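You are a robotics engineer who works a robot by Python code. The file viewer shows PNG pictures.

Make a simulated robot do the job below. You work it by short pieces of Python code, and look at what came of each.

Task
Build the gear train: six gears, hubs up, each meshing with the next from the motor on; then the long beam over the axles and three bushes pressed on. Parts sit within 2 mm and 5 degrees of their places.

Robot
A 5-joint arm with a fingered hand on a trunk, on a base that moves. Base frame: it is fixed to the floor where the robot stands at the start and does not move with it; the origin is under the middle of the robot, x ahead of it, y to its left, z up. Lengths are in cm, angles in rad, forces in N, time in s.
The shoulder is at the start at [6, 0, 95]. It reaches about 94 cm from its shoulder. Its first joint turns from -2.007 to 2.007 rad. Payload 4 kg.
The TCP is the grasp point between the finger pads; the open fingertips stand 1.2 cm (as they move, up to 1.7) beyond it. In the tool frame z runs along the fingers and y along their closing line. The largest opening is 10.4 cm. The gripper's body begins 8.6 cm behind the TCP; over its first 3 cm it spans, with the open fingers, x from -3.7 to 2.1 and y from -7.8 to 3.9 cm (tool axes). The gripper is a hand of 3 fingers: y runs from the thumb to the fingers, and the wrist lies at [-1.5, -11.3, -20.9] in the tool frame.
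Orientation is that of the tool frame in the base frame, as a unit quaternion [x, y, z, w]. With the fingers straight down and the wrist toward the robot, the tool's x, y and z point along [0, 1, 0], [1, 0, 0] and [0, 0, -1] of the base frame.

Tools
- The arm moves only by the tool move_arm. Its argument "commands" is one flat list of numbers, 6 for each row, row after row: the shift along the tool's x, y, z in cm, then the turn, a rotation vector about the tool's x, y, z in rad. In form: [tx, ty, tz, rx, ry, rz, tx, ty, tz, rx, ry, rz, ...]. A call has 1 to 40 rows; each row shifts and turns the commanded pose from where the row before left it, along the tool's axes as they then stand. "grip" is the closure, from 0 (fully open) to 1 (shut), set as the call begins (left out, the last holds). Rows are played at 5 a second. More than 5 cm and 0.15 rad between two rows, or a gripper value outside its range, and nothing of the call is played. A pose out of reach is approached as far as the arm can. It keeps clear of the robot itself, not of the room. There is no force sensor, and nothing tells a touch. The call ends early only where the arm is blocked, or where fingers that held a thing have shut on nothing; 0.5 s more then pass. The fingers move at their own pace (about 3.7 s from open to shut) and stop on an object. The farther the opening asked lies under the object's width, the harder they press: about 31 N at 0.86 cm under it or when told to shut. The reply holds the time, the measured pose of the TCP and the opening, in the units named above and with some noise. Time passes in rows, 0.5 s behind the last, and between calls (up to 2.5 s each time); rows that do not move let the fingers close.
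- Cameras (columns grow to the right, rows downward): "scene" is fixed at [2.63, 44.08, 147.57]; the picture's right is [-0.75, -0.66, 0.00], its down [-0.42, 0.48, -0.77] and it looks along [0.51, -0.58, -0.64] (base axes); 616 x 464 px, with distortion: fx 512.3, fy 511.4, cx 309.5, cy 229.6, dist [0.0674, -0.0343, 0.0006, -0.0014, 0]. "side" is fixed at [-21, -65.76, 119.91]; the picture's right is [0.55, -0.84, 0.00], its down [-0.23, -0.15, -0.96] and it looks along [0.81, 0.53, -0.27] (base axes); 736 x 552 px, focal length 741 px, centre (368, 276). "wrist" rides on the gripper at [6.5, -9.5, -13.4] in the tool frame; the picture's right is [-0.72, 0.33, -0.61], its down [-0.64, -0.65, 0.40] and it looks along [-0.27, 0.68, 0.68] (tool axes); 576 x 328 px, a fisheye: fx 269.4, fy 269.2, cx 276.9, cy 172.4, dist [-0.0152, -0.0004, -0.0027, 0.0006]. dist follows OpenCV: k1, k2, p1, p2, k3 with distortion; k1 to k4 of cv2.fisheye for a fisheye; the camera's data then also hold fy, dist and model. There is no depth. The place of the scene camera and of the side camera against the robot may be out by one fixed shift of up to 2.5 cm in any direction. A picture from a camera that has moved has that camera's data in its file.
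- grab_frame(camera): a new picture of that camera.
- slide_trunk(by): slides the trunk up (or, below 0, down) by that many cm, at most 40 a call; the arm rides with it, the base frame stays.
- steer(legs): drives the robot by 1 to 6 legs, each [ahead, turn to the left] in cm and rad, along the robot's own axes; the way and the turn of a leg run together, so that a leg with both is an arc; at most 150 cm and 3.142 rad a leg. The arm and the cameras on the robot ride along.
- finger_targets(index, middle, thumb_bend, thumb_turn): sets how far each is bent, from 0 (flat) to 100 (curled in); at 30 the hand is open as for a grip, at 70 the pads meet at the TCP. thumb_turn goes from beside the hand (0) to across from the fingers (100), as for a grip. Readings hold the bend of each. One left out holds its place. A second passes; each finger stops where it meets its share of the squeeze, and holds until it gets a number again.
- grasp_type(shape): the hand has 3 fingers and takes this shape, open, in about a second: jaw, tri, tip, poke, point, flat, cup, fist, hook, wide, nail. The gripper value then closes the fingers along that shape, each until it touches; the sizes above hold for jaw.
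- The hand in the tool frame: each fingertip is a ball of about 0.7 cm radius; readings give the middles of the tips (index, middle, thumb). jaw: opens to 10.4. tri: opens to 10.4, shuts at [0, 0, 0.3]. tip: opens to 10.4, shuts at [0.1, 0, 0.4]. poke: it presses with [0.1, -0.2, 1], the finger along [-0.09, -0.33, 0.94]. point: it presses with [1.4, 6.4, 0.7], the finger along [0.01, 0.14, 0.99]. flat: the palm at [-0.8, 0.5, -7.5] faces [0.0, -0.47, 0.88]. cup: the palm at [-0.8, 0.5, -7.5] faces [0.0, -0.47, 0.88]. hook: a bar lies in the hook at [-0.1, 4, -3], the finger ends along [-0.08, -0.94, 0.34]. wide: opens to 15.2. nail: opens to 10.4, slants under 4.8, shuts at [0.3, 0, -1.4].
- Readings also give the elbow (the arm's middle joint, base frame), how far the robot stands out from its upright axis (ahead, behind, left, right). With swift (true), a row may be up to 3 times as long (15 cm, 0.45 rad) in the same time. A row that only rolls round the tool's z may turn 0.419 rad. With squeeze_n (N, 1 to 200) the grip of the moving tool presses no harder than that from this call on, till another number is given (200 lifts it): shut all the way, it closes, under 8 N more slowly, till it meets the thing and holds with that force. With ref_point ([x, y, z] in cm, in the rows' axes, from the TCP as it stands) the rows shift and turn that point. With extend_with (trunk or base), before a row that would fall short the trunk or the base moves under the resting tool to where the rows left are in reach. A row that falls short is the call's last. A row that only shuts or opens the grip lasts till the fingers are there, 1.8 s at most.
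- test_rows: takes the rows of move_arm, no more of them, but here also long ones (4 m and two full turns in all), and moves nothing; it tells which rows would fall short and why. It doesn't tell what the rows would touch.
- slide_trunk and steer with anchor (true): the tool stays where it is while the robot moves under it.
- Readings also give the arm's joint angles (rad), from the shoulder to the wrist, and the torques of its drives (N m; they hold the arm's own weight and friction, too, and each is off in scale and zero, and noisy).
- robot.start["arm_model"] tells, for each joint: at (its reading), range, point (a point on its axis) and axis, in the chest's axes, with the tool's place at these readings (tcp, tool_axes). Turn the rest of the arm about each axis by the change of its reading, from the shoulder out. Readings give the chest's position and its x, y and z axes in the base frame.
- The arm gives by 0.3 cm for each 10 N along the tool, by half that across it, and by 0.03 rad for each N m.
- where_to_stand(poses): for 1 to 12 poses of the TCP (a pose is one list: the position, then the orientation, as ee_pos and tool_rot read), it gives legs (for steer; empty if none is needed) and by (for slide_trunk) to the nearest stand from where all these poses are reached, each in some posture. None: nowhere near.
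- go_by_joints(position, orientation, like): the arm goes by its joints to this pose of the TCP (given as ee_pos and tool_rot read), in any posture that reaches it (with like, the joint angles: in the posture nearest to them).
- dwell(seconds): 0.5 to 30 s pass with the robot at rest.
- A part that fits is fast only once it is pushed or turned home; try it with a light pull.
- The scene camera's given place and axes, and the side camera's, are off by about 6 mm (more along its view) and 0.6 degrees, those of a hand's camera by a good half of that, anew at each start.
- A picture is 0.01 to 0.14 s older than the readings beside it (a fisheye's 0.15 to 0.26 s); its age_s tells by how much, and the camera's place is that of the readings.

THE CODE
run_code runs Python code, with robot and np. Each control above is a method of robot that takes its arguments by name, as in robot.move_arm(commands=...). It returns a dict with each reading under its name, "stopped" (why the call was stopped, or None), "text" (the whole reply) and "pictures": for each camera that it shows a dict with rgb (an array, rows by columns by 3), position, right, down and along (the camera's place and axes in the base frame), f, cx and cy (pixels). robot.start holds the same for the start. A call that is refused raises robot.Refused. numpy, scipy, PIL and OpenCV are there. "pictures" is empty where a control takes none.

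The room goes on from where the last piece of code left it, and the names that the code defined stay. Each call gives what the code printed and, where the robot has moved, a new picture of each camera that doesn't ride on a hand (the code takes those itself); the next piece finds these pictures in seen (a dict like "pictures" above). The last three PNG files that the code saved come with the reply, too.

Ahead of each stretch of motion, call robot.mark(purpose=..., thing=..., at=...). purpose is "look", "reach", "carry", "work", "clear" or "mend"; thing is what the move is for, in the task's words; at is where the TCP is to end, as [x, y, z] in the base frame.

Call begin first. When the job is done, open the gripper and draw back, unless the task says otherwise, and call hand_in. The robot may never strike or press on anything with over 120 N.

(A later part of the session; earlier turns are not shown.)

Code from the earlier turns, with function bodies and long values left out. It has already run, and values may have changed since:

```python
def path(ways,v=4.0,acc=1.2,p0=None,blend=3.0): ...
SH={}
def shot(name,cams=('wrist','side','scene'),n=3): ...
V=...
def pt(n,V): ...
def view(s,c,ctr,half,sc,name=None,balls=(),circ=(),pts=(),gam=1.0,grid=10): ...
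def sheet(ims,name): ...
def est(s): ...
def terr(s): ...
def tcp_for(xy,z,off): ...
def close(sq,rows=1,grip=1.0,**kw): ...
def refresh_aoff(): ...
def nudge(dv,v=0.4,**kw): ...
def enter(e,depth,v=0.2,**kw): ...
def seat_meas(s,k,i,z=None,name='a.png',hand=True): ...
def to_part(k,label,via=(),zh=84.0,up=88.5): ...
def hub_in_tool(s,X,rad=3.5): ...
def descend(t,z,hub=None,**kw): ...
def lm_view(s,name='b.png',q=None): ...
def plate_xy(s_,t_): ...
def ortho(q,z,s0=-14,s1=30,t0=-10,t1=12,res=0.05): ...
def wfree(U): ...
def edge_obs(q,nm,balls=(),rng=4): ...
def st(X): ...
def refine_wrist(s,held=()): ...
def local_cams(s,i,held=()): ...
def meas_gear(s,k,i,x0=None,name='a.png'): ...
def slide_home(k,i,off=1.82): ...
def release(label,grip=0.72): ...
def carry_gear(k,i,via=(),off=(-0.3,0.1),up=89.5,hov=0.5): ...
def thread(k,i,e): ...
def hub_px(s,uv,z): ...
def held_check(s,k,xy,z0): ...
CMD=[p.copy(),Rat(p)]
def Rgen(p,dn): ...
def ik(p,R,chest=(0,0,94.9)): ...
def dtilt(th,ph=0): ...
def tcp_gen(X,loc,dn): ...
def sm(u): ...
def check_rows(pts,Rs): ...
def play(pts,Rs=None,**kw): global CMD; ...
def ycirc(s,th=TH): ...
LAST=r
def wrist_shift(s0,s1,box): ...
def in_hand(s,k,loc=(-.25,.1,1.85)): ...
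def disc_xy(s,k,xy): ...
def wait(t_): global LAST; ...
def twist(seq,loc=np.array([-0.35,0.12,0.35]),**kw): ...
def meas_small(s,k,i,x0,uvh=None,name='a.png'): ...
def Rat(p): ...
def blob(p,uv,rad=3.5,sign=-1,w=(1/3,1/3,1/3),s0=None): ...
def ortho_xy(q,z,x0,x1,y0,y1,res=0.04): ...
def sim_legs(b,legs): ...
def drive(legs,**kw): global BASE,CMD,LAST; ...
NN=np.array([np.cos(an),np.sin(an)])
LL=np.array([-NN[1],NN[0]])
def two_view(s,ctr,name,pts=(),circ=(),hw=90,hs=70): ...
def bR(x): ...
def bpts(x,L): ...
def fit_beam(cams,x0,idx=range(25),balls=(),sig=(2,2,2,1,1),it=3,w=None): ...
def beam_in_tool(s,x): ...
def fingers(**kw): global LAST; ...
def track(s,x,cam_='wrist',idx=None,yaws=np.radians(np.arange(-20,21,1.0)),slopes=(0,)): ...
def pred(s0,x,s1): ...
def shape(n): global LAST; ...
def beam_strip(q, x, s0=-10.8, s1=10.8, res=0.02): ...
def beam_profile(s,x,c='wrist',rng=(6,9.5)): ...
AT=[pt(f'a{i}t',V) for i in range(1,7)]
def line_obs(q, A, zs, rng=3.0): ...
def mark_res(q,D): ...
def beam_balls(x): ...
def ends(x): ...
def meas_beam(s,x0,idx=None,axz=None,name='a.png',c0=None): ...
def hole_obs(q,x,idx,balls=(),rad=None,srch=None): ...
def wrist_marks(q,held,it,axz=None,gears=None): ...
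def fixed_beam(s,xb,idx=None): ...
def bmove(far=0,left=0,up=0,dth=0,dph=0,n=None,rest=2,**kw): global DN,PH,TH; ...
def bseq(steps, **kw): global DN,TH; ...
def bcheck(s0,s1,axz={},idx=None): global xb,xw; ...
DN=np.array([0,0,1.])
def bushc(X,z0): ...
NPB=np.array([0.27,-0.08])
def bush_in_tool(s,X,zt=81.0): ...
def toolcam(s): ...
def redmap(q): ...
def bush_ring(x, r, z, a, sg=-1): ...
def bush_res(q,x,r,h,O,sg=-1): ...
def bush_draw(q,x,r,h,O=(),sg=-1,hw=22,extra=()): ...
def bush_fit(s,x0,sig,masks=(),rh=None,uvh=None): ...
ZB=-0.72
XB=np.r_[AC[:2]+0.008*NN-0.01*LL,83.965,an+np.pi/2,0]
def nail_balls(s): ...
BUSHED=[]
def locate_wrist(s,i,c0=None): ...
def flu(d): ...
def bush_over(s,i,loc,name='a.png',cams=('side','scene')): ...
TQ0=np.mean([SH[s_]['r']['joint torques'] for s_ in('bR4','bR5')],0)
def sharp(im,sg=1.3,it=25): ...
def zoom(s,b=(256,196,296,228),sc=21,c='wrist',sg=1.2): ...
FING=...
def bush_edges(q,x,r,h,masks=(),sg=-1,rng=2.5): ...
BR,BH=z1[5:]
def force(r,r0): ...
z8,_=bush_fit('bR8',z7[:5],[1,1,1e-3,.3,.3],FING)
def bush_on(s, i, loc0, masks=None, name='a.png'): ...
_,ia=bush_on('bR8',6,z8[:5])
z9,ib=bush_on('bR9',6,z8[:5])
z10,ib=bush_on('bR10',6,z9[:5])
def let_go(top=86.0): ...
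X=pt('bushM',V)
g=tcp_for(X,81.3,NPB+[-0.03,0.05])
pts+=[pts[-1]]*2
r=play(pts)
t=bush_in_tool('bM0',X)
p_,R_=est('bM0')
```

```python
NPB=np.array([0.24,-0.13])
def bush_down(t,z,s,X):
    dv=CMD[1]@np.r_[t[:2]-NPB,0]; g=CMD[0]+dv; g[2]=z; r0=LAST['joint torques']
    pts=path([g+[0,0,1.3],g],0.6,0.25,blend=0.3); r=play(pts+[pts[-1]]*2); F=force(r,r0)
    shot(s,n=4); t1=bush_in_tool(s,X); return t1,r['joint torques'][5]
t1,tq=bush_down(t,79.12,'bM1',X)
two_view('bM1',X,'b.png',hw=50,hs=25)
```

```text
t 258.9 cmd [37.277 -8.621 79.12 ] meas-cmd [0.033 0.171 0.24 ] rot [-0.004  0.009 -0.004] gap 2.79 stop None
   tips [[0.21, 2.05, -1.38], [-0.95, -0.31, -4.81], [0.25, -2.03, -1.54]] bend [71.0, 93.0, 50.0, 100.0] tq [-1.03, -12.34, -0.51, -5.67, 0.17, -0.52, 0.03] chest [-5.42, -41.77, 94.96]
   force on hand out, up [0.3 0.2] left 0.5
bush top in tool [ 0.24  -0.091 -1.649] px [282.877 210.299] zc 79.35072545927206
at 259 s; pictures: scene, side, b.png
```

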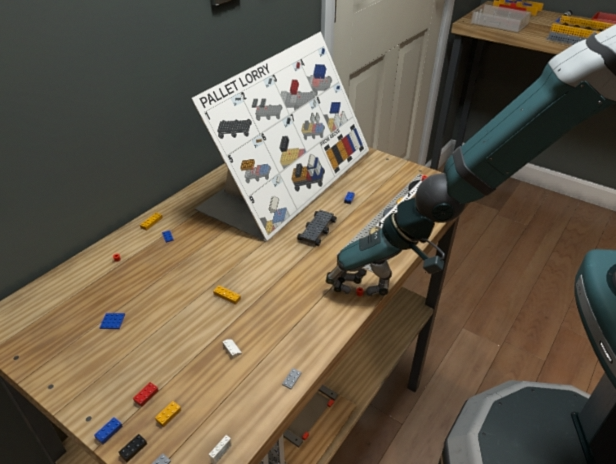

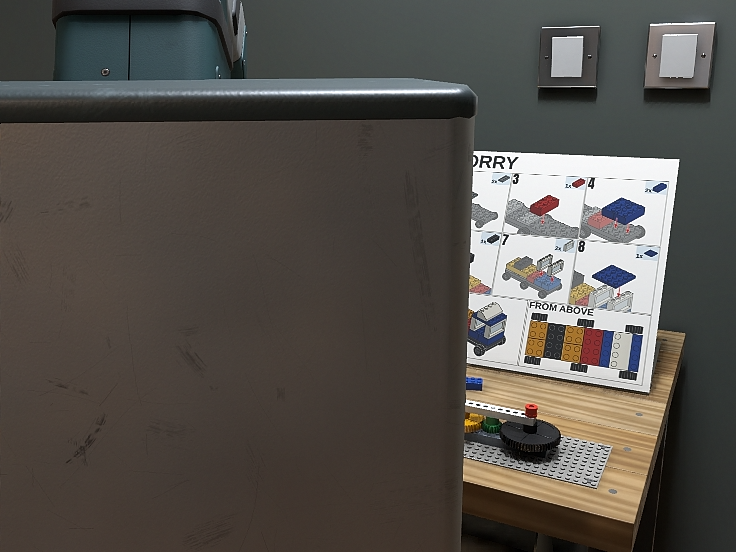

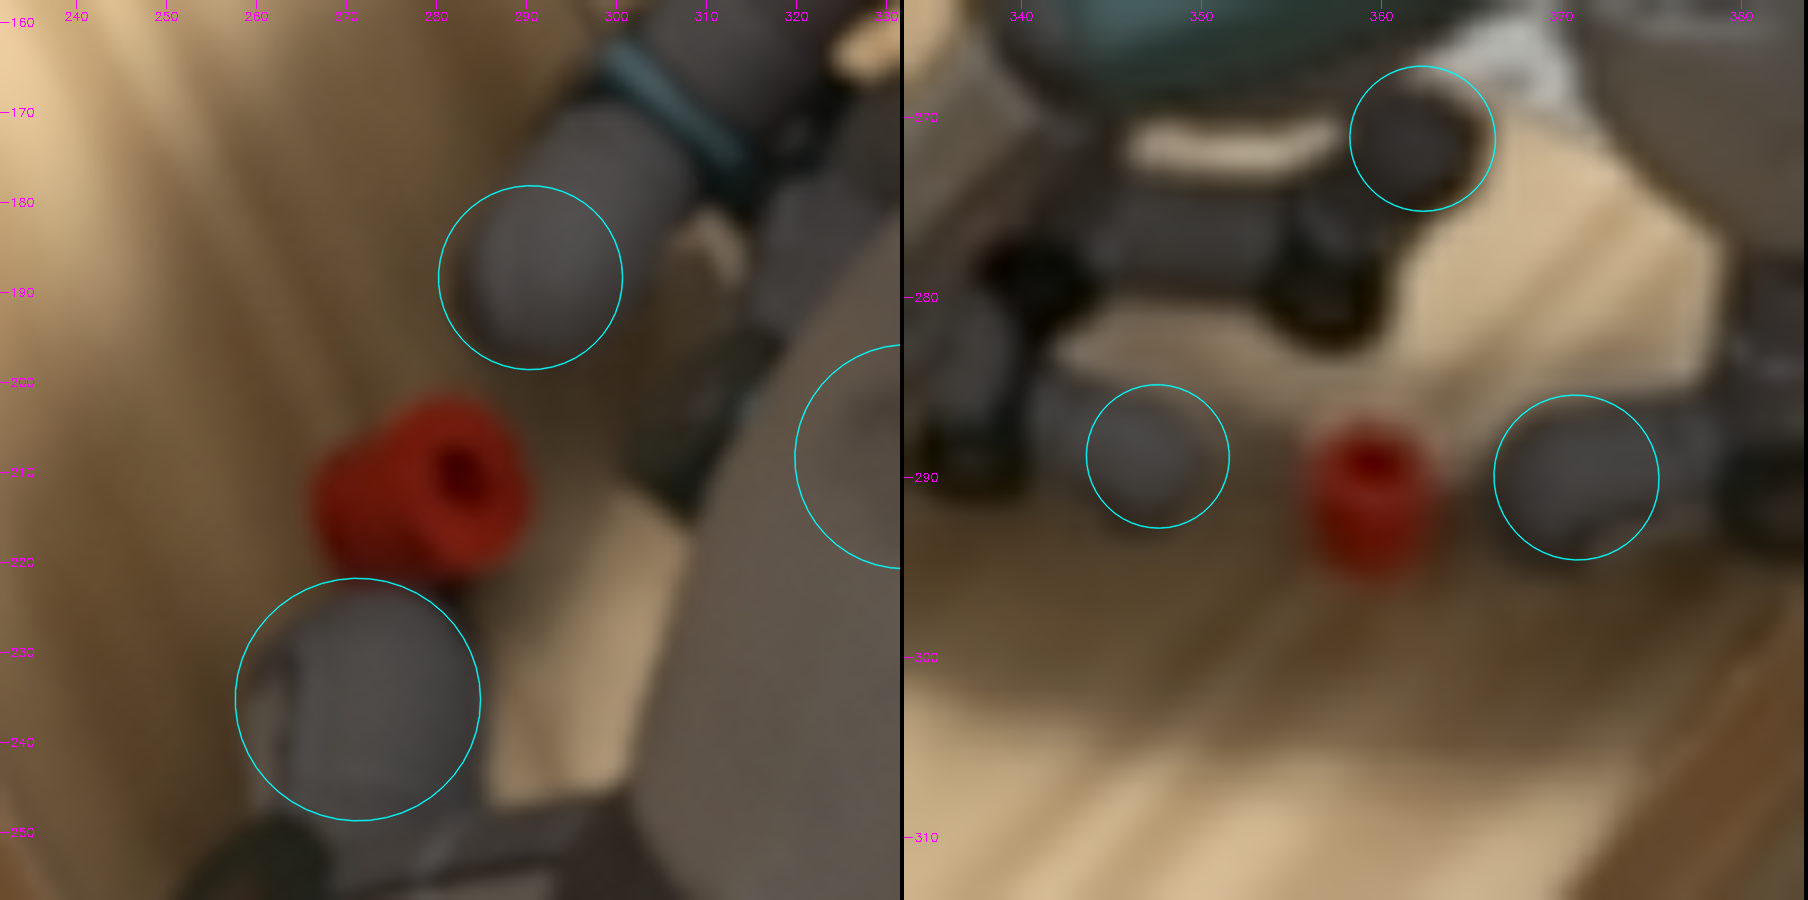

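```python
def bush_lift(tag,i):
    r=close(5,3); shot(tag+'2',n=3); z2,i2=bush_fit(tag+'2',[0.3,-0.33,ZB,0,0],[1,1,1e-3,.3,.3],FING); z3=z2
    if 0.5<r['finger_gap']<1.5:
        A=pt(f'a{i}t',V); robot.mark(purpose='carry',thing='bush',at=[A[0],A[1],83.3])
        p=CMD[0].copy(); r=play([p+[0,0,z] for z in(0.3,0.7,1.1,1.3,1.3)])
        shot(tag+'3',n=4); z3,i3=bush_fit(tag+'3',z2[:5],[1,1,1e-3,.3,.3],FING); sheet([i2,i3],'a.png'); sheet([zoom(tag+'2'),zoom(tag+'3')],'b.png')
    return z3
z3=bush_lift('bM',4)
```

```text
t 261.0 cmd [37.277 -8.621 79.12 ] meas-cmd [0.023 0.161 0.25 ] rot [-0.004  0.009 -0.004] gap 0.77 stop None
   tips [[0.36, 0.71, -1.43], [-0.93, -0.43, -5.33], [0.27, -1.54, -1.48]] bend [75.0, 97.0, 50.0, 100.0] tq [-1.0, -11.73, -0.46, -6.1, 0.19, -0.53, 0.03] chest [-5.42, -41.77, 94.96]
bM2 bush bottom in tool [ 0.468 -0.32  -0.72 ] tilt [0.02  0.031] r,h [0.625 1.047] rms 0.28 sd [0.009 0.018 0.001 0.012 0.019]
t 262.1 cmd [37.277 -8.621 80.42 ] meas-cmd [ 0.043 -0.049  0.21 ] rot [-0.004  0.009 -0.004] gap 0.74 stop None
   tips [[0.36, 0.71, -1.43], [-0.93, -0.43, -5.33], [0.27, -1.54, -1.48]] bend [75.0, 97.0, 50.0, 100.0] tq [-0.9, -11.91, -0.62, -6.51, 0.2, -0.53, 0.02] chest [-5.42, -41.77, 94.96]
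bM3 bush bottom in tool [ 0.444 -0.352 -0.72 ] tilt [0.035 0.07 ] r,h [0.625 1.047] rms 0.36 sd [0.011 0.02  0.001 0.013 0.022]
at 262 s; pictures: scene, side, a.png, b.png
```

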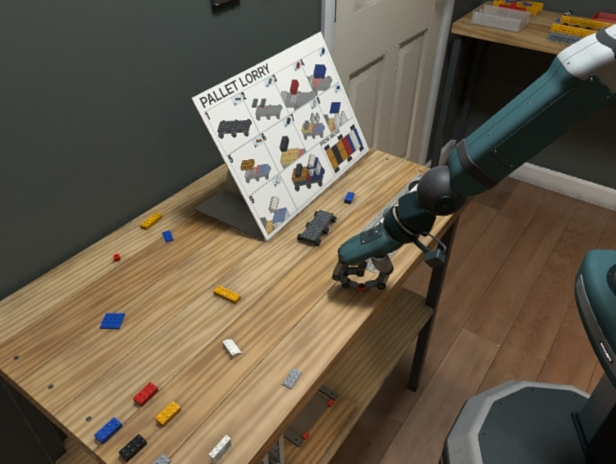

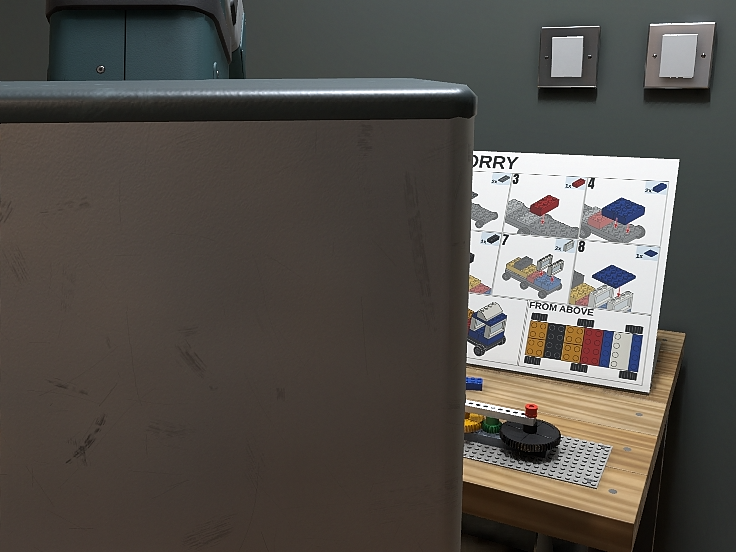

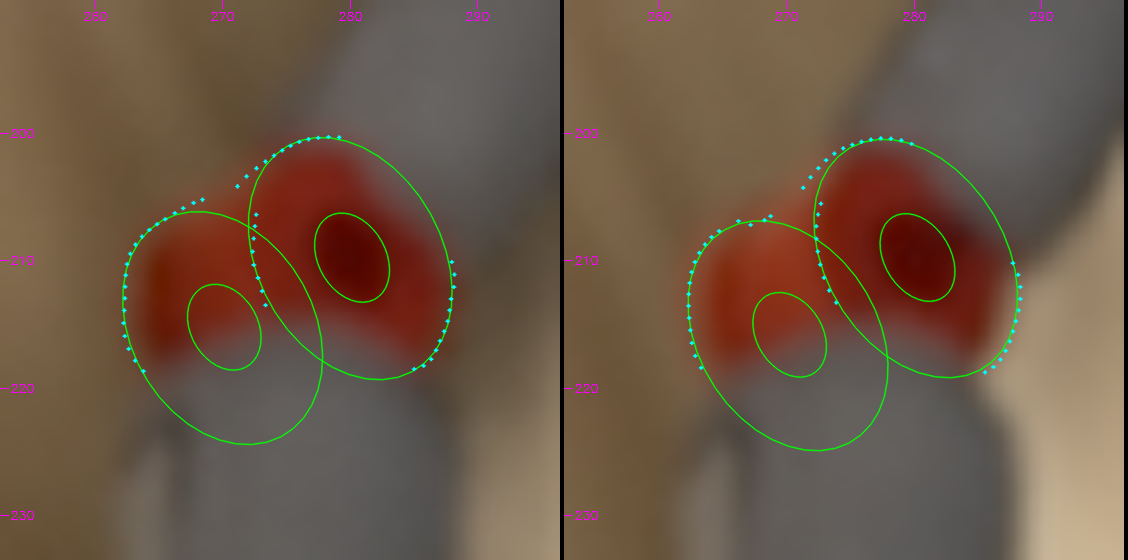

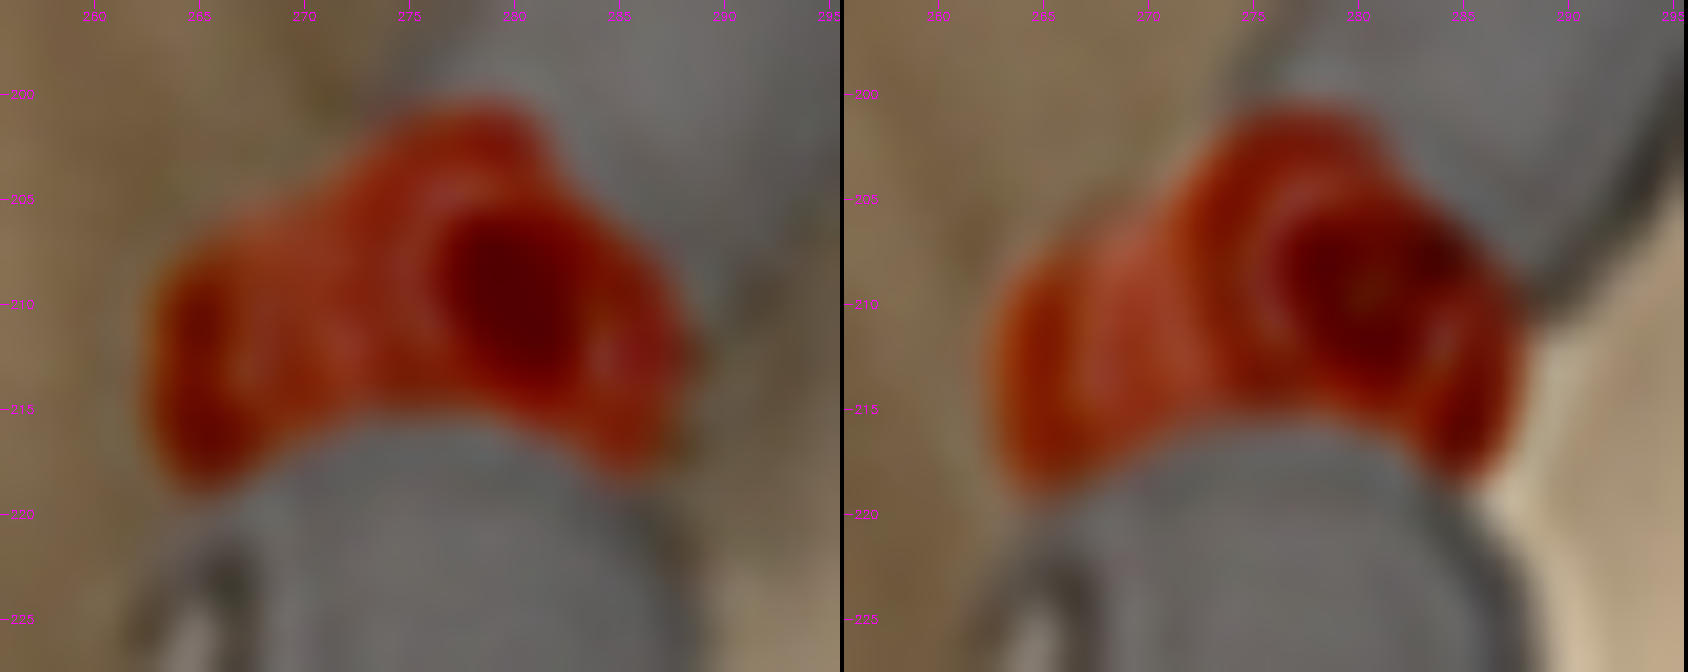

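```python
A=pt('a4t',V); BLOC=z3[:3].copy()
g=tcp_gen(A+np.r_[-0.02*NN-0.02*LL,0.27],BLOC,DN); p=CMD[0].copy()
pts=path([p+[0.3,-1.0,4.0],[42.5,-24,86.0],g+[-0.1,0.4,1.5],g],2.8,0.5,blend=2.0); pts+=[pts[-1]]*2
r=play(pts)
shot('bM4',n=6); z4,i4=bush_fit('bM4',z3[:5],[1,1,1e-3,.3,.3],FING)
x=bush_over('bM4',4,z4[:5],cams=('scene',)); sheet([zoom('bM4'),i4],'b.png')
```

```text
t 266.2 cmd [ 44.63  -34.751  84.377] meas-cmd [ 0.18  -0.069  0.043] rot [-0.002  0.007 -0.002] gap 0.74 stop None
   tips [[0.36, 0.71, -1.43], [-0.9, -0.26, -5.48], [0.29, -1.53, -1.45]] bend [76.0, 98.0, 50.0, 100.0] tq [-1.27, -10.31, -0.56, -6.64, 0.21, -0.67, 0.03] chest [-5.42, -41.77, 94.96]
bM4 bush bottom in tool [ 0.449 -0.34  -0.72 ] tilt [0.023 0.031] r,h [0.625 1.047] rms 0.47 sd [0.01  0.02  0.001 0.014 0.024]
wrist fix [ 0.035 -0.058 -0.014 -0.002  0.003  0.002] holes [10, 11, 12, 13, 14, 16, 17, 18, 19, 21, 22, 23] res 0.05
tcp-cmd [ 0.149 -0.021  0.076] bush bottom from axle top (far,left,up) [ 0.148 -0.039  0.35 ] tilt [0.039 0.024]
at 266 s; pictures: scene, side, a.png, b.png
```

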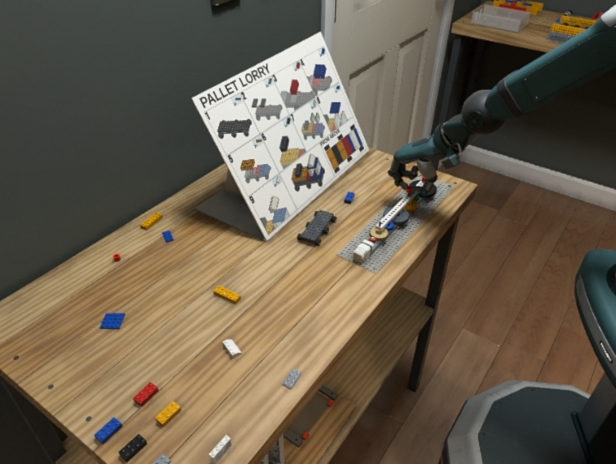

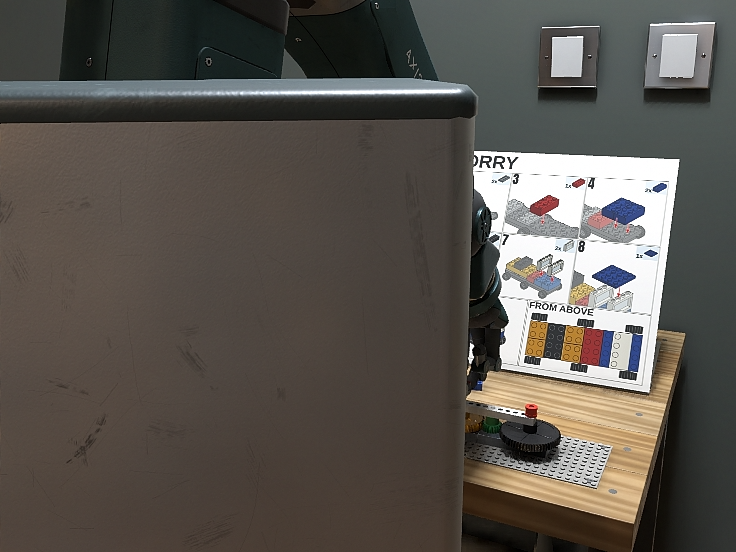

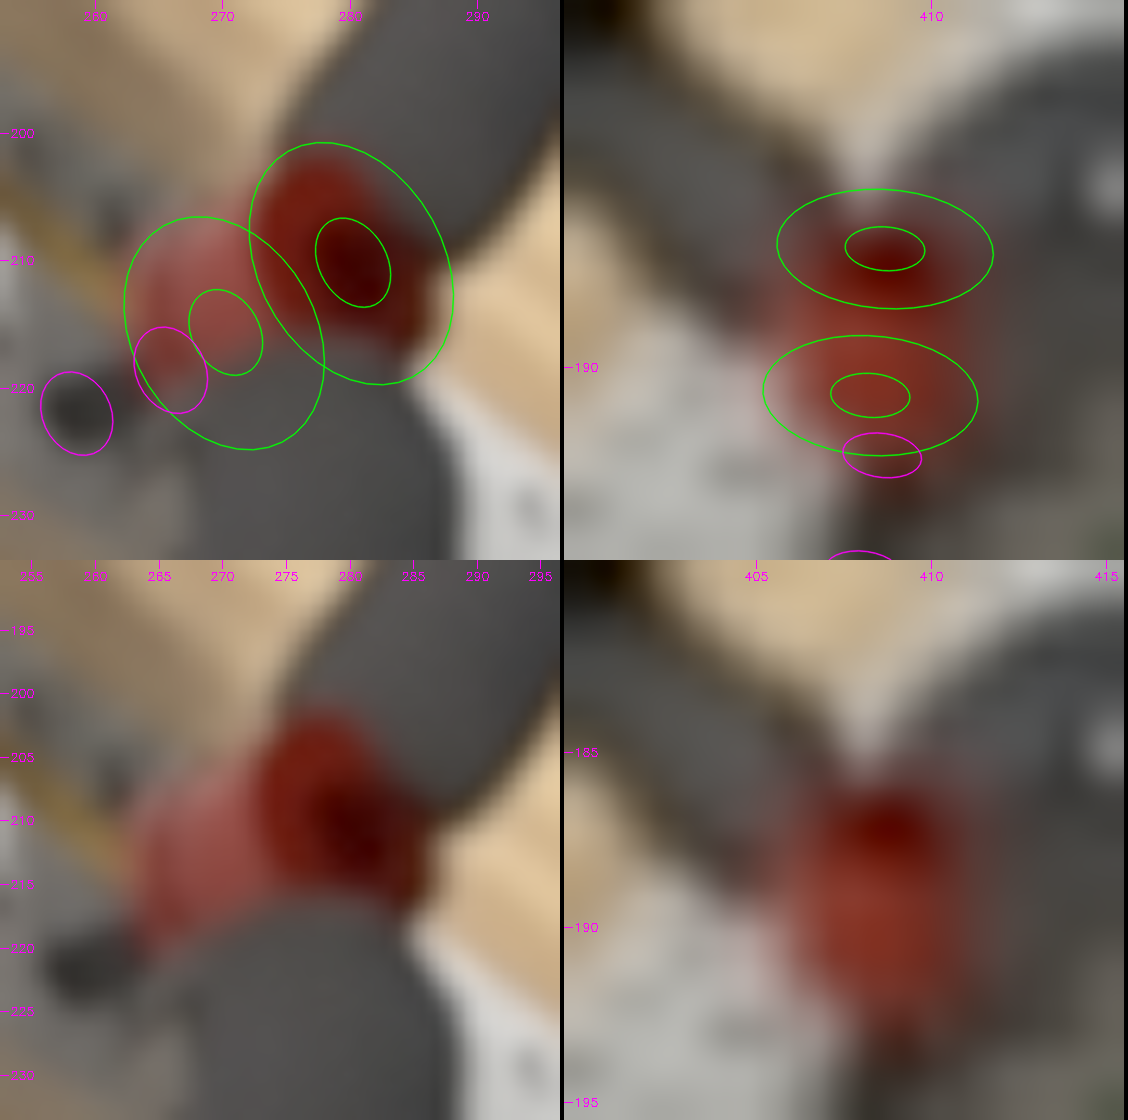

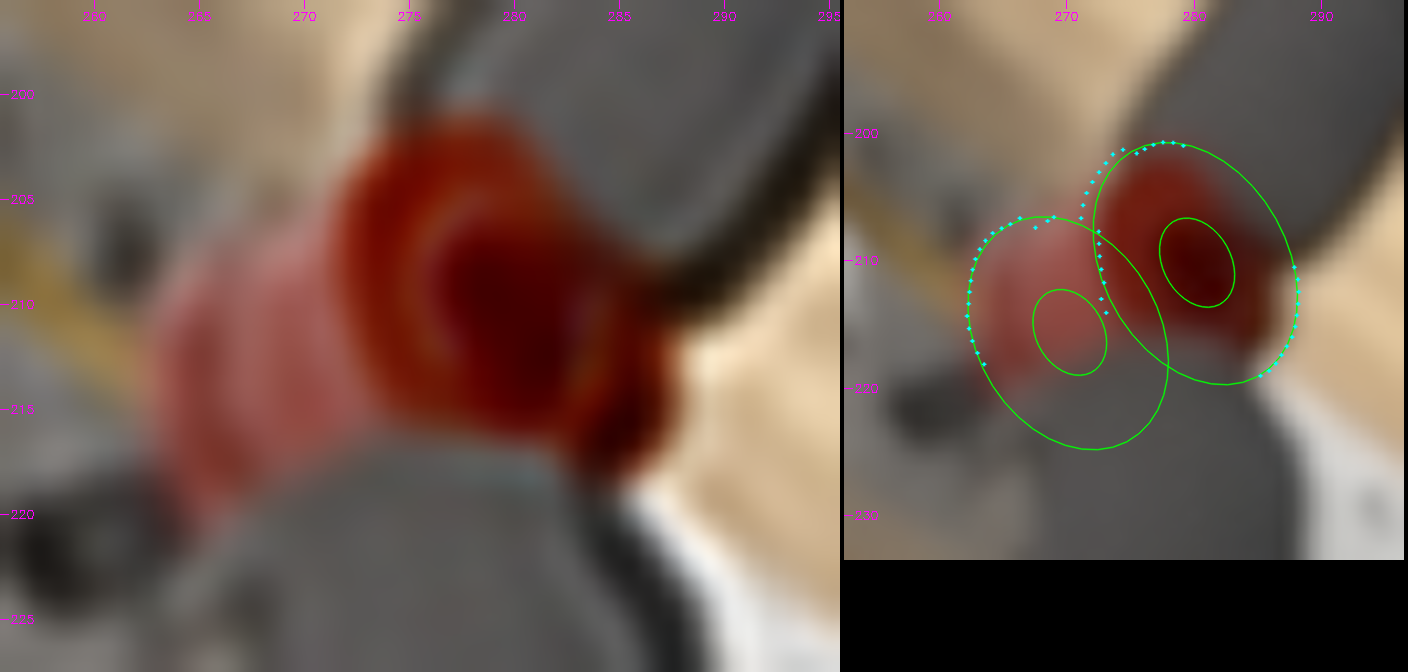

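```python
ZB=-0.66
r=bseq([(-.07,.03,-.06),(-.12,.05,-.13),(-.12,.05,-.13),(-.12,.05,-.13)])
shot('bM5',n=6); z5,i5=bush_fit('bM5',np.r_[z4[:2],ZB,z4[3:5]],[1,1,1e-3,.3,.3],FING)
x=bush_over('bM5',4,z5[:5],cams=('scene',))
```

```text
t 267.1 cmd [ 44.506 -34.713  84.247] meas-cmd [0.184 0.003 0.163] rot [-0.002  0.007 -0.003] gap 0.74 stop None
   tips [[0.36, 0.71, -1.43], [-0.9, -0.26, -5.48], [0.29, -1.53, -1.45]] bend [76.0, 98.0, 50.0, 100.0] tq [-1.03, -9.64, -0.66, -6.99, 0.18, -0.5, 0.04] chest [-5.41, -41.77, 94.96]
bM5 bush bottom in tool [ 0.422 -0.288 -0.66 ] tilt [0.012 0.038] r,h [0.625 1.047] rms 0.39 sd [0.01  0.02  0.001 0.012 0.021]
wrist fix [-0.002 -0.099 -0.078 -0.002  0.003  0.001] holes [10, 11, 12, 13, 14, 16, 17, 18, 19, 21, 22, 23] res 0.08
tcp-cmd [0.079 0.038 0.111] bush bottom from axle top (far,left,up) [0.006 0.038 0.196] tilt [0.046 0.01 ]
at 267 s; pictures: scene, side, a.png
```

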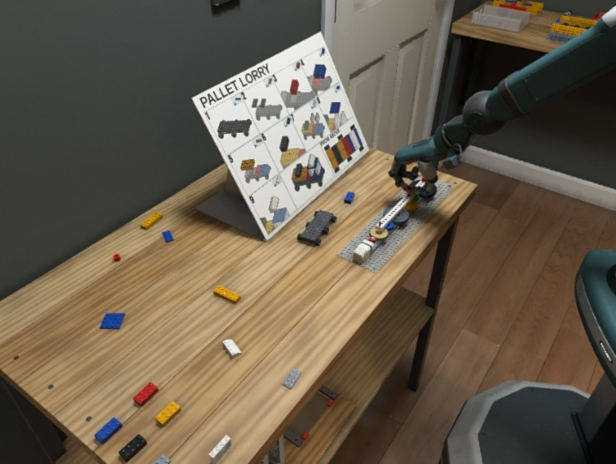

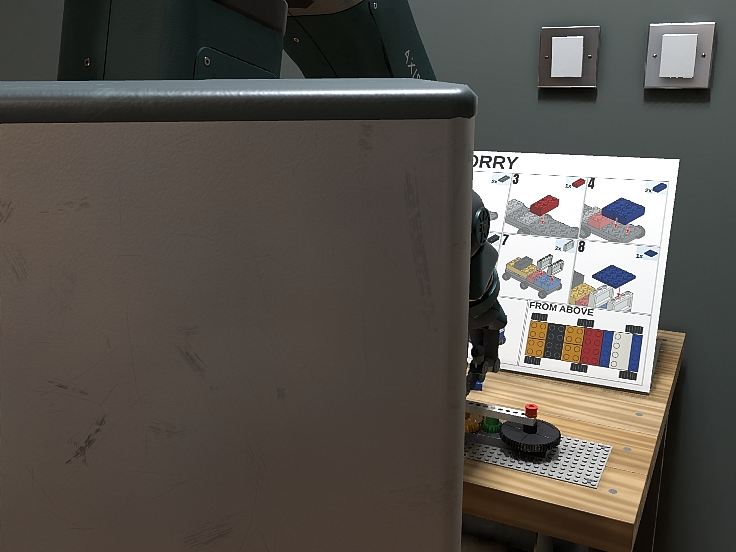

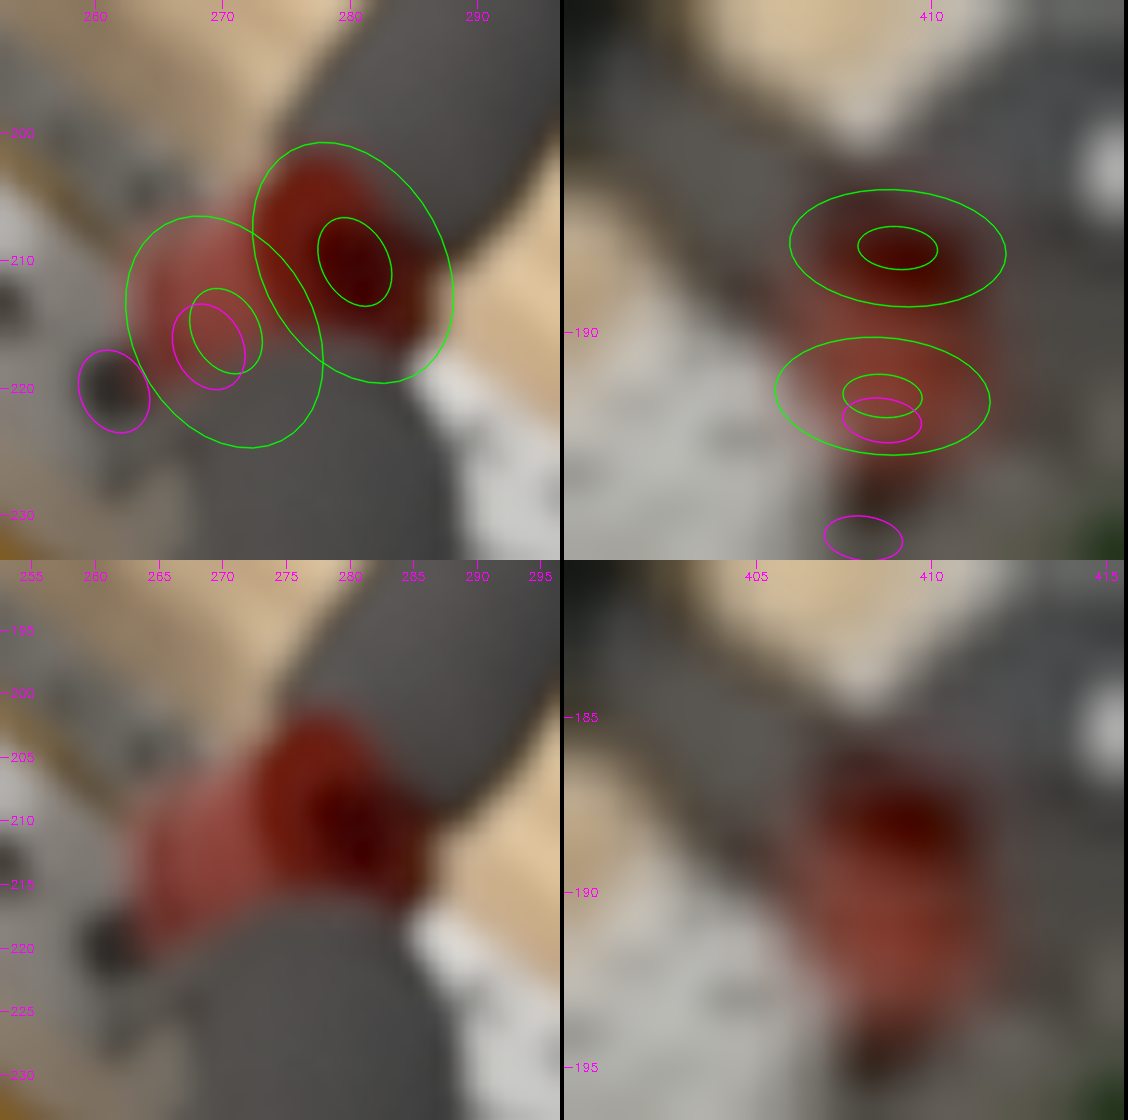

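```python
TQ0=np.mean([SH[s_]['r']['joint torques'] for s_ in('bM4','bM5')],0)
r=bseq([(.015,-.01,z) for z in(-.1,-.22,-.34,-.46,-.55,-.55,-.55)]); force(r,TQ0)
shot('bM6',n=6); z6,i6=bush_fit('bM6',z5[:5],[1,1,1e-3,.3,.3],FING)
x=bush_over('bM6',4,z6[:5],cams=('scene',)); bush_on('bM6',4,z6[:5]); sheet([zoom('bM5'),zoom('bM6')],'b.png')
```

```text
t 268.6 cmd [ 44.522 -34.722  83.697] meas-cmd [0.248 0.112 0.153] rot [-0.002  0.007 -0.003] gap 0.76 stop None
   tips [[0.36, 0.71, -1.43], [-0.9, -0.26, -5.48], [0.29, -1.53, -1.45]] bend [75.0, 98.0, 50.0, 100.0] tq [-1.35, -9.63, -0.68, -6.01, 0.21, -0.38, 0.03] chest [-5.41, -41.77, 94.96]
   force on hand out, up [0.6 1. ] left -0.4
bM6 bush bottom in tool [ 0.326 -0.245 -0.66 ] tilt [ 0.135 -0.014] r,h [0.625 1.047] rms 0.26 sd [0.01  0.023 0.001 0.011 0.022]
wrist fix [-0.056 -0.081 -0.126 -0.001  0.003 -0.   ] holes [10, 11, 12, 13, 14, 16, 17, 18, 19, 21, 22, 23] res 0.07
tcp-cmd [0.096 0.045 0.088] bush bottom from axle top (far,left,up) [ 0.076 -0.063 -0.378] tilt [-0.011  0.13 ]
bM6 bush bottom in tool [ 0.325 -0.244 -0.66 ] tilt [ 0.135 -0.014] r,h [0.625 1.047] rms 0.26 sd [0.01  0.023 0.001 0.011 0.022]
wrist fix [-0.056 -0.081 -0.126 -0.001  0.003 -0.   ] holes [10, 11, 12, 13, 14, 16, 17, 18, 19, 21, 22, 23] res 0.07
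bush on a4: middle 1.069 over the beam, off line [0.024 0.042], tilt [-0.012  0.129]; tcp-cmd [0.096 0.045 0.088]
at 269 s; pictures: scene, side, a.png, b.png
```

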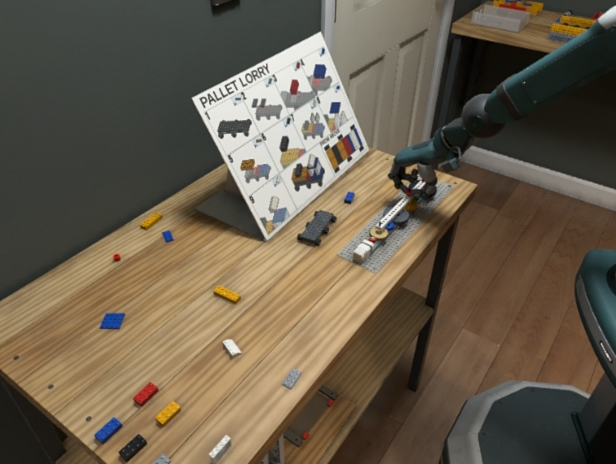

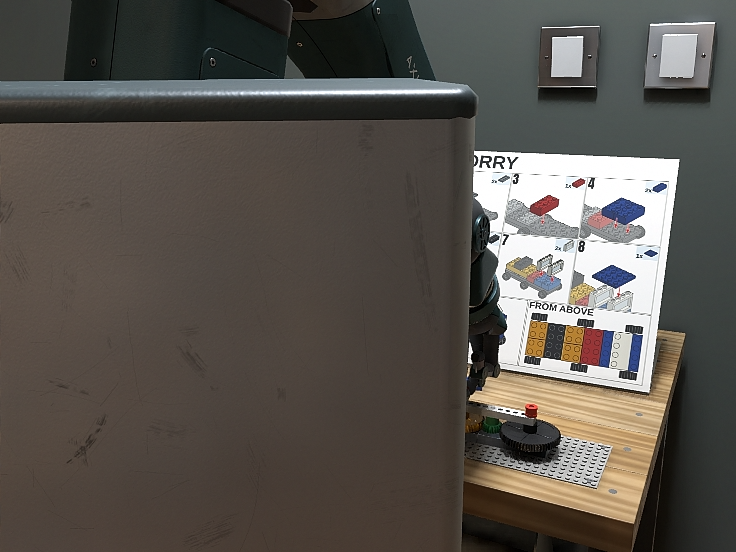

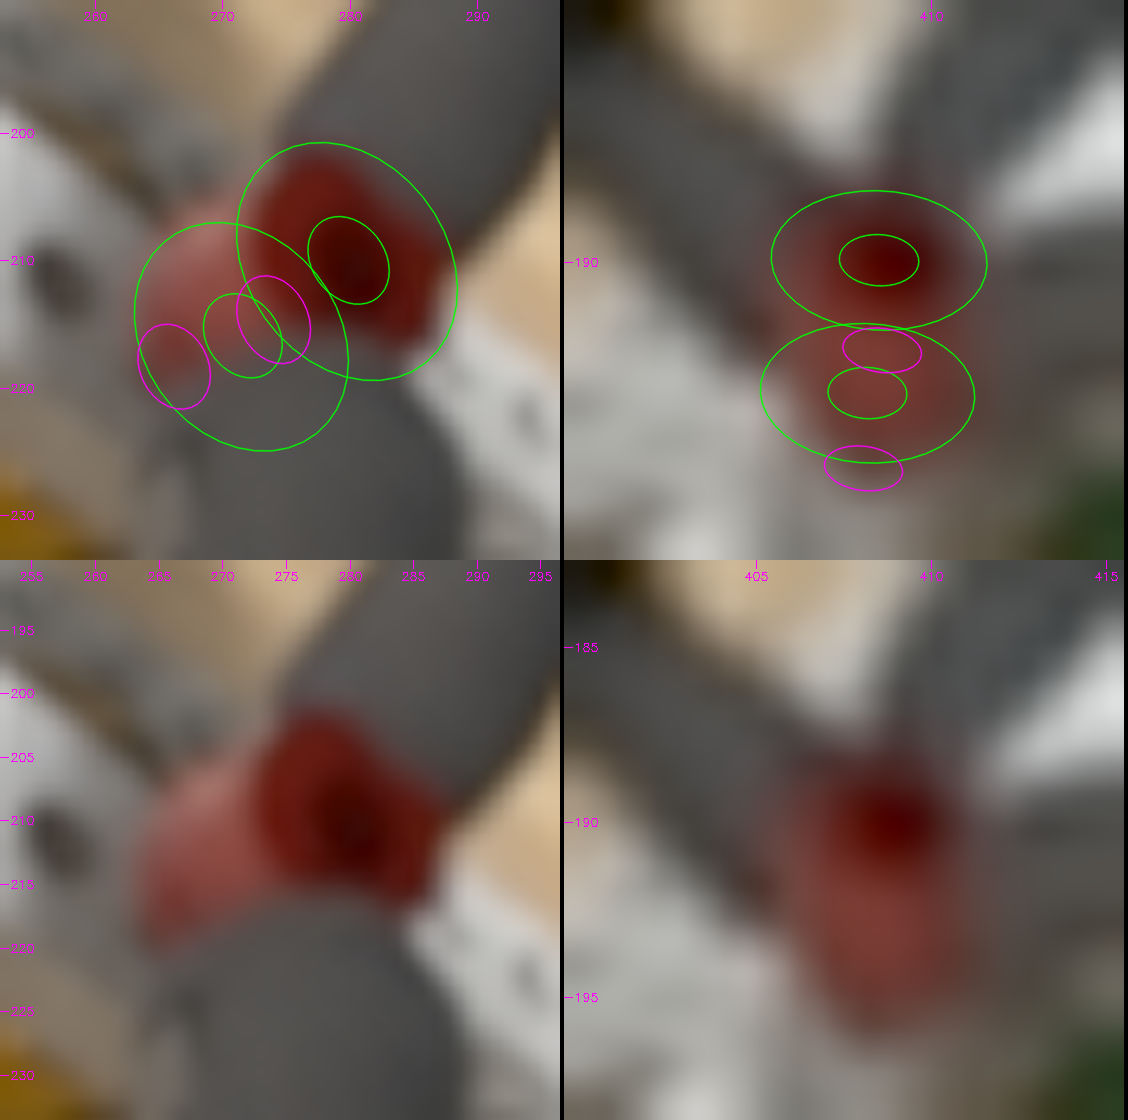

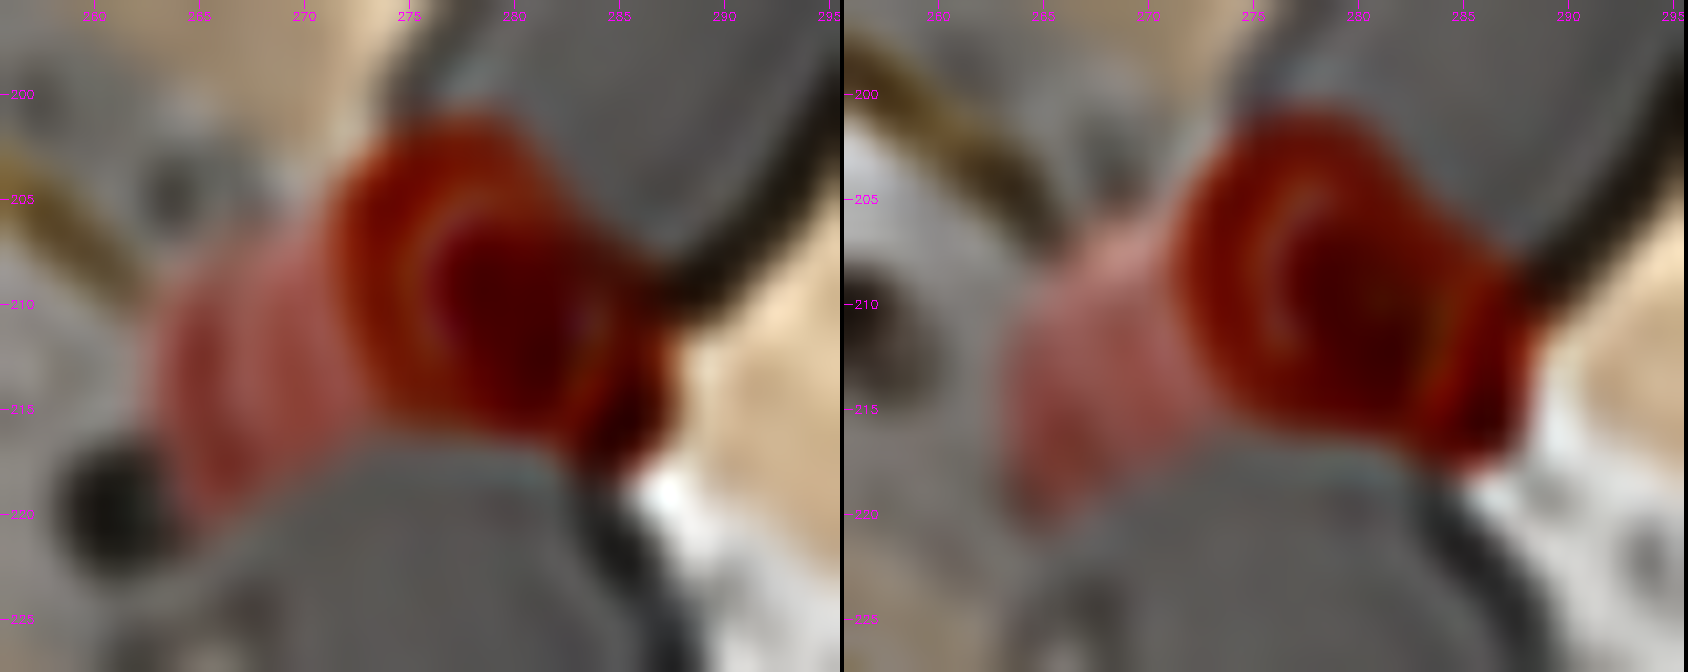

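```python
def bush_press(tag,i,far,left,z6):
    robot.mark(purpose='work',thing='bush',at=[CMD[0][0],CMD[0][1],CMD[0][2]-1.07])
    r=bseq([(.7*far,.7*left,-.05)]+[(far,left,z) for z in(-.18,-.33,-.48,-.62,-.62)]); force(r,TQ0)
    shot(tag+'7',n=4); z7,i7=bush_fit(tag+'7',z6[:5],[1,1,1e-3,.3,.3],FING); bush_on(tag+'7',i,z7[:5])
    if np.hypot(*z7[3:5])>0.16 or np.linalg.norm(z7[:2]-z6[:2])>0.2:
        sheet([zoom(tag+'6'),zoom(tag+'7')],'b.png'); print('held back'); return z7
    r=bseq([(0,0,z) for z in(-.15,-.3,-.45,-.45,-.45)],squeeze_n=7.5); force(r,TQ0)
    shot(tag+'8',n=4); z8,i8=bush_on(tag+'8',i,z7[:5]); sheet([zoom(tag+'7'),zoom(tag+'8')],'b.png'); sheet([i7,i8],'a.png'); return z8
z8=bush_press('bM',4,0.0,-0.06,z6)
```

```text
t 270.0 cmd [ 44.528 -34.782  83.077] meas-cmd [ 0.192 -0.048  0.363] rot [-0.002  0.007 -0.001] gap 0.67 stop None
   tips [[0.4, 0.54, -1.26], [-0.93, -0.33, -5.3], [0.29, -1.53, -1.45]] bend [75.0, 97.0, 50.0, 100.0] tq [-1.33, -9.18, -0.5, -4.93, 0.16, 0.21, 0.0] chest [-5.4, -41.77, 94.96]
   force on hand out, up [3.5 1. ] left -0.4
bM7 bush bottom in tool [ 0.433 -0.255 -0.66 ] tilt [ 0.06  -0.009] r,h [0.625 1.047] rms 0.25 sd [0.01  0.021 0.001 0.011 0.021]
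bM7 bush bottom in tool [ 0.433 -0.255 -0.66 ] tilt [ 0.06  -0.009] r,h [0.625 1.047] rms 0.25 sd [0.01  0.021 0.001 0.011 0.021]
wrist fix [ 0.124 -0.148 -0.021 -0.001  0.003 -0.001] holes [11, 12, 13, 14, 16, 17, 18, 19, 21, 22, 23] res 0.04
bush on a4: middle 0.624 over the beam, off line [0.007 0.013], tilt [-0.003  0.057]; tcp-cmd [ 0.092 -0.003  0.242]
t 271.0 cmd [ 44.528 -34.782  82.627] meas-cmd [ 0.082 -0.048  0.563] rot [ 0.006  0.003 -0.004] gap 0.55 stop None
   tips [[0.38, 0.71, -1.4], [-0.85, -0.2, -5.81], [0.21, -1.4, -1.52]] bend [76.0, 100.0, 50.0, 100.0] tq [-6.03, -5.92, -0.67, -2.58, 0.2, 0.54, 0.23] chest [-5.55, -41.95, 94.9]
   force on hand out, up [0.7 9.5] left -10.8
bM8 bush bottom in tool [ 0.38  -0.078 -0.66 ] tilt [ 0.066 -0.043] r,h [0.625 1.047] rms 0.23 sd [0.011 0.022 0.001 0.011 0.019]
wrist fix [-0.049 -0.062 -0.044 -0.001  0.002  0.002] holes [11, 12, 13, 14, 16, 17, 18, 19, 21, 22, 23] res 0.04
bush on a4: middle 0.546 over the beam, off line [-0.    -0.001], tilt [-0.041  0.058]; tcp-cmd [ 0.013 -0.009  0.509]
at 271 s; pictures: scene, side, b.png, a.png
```

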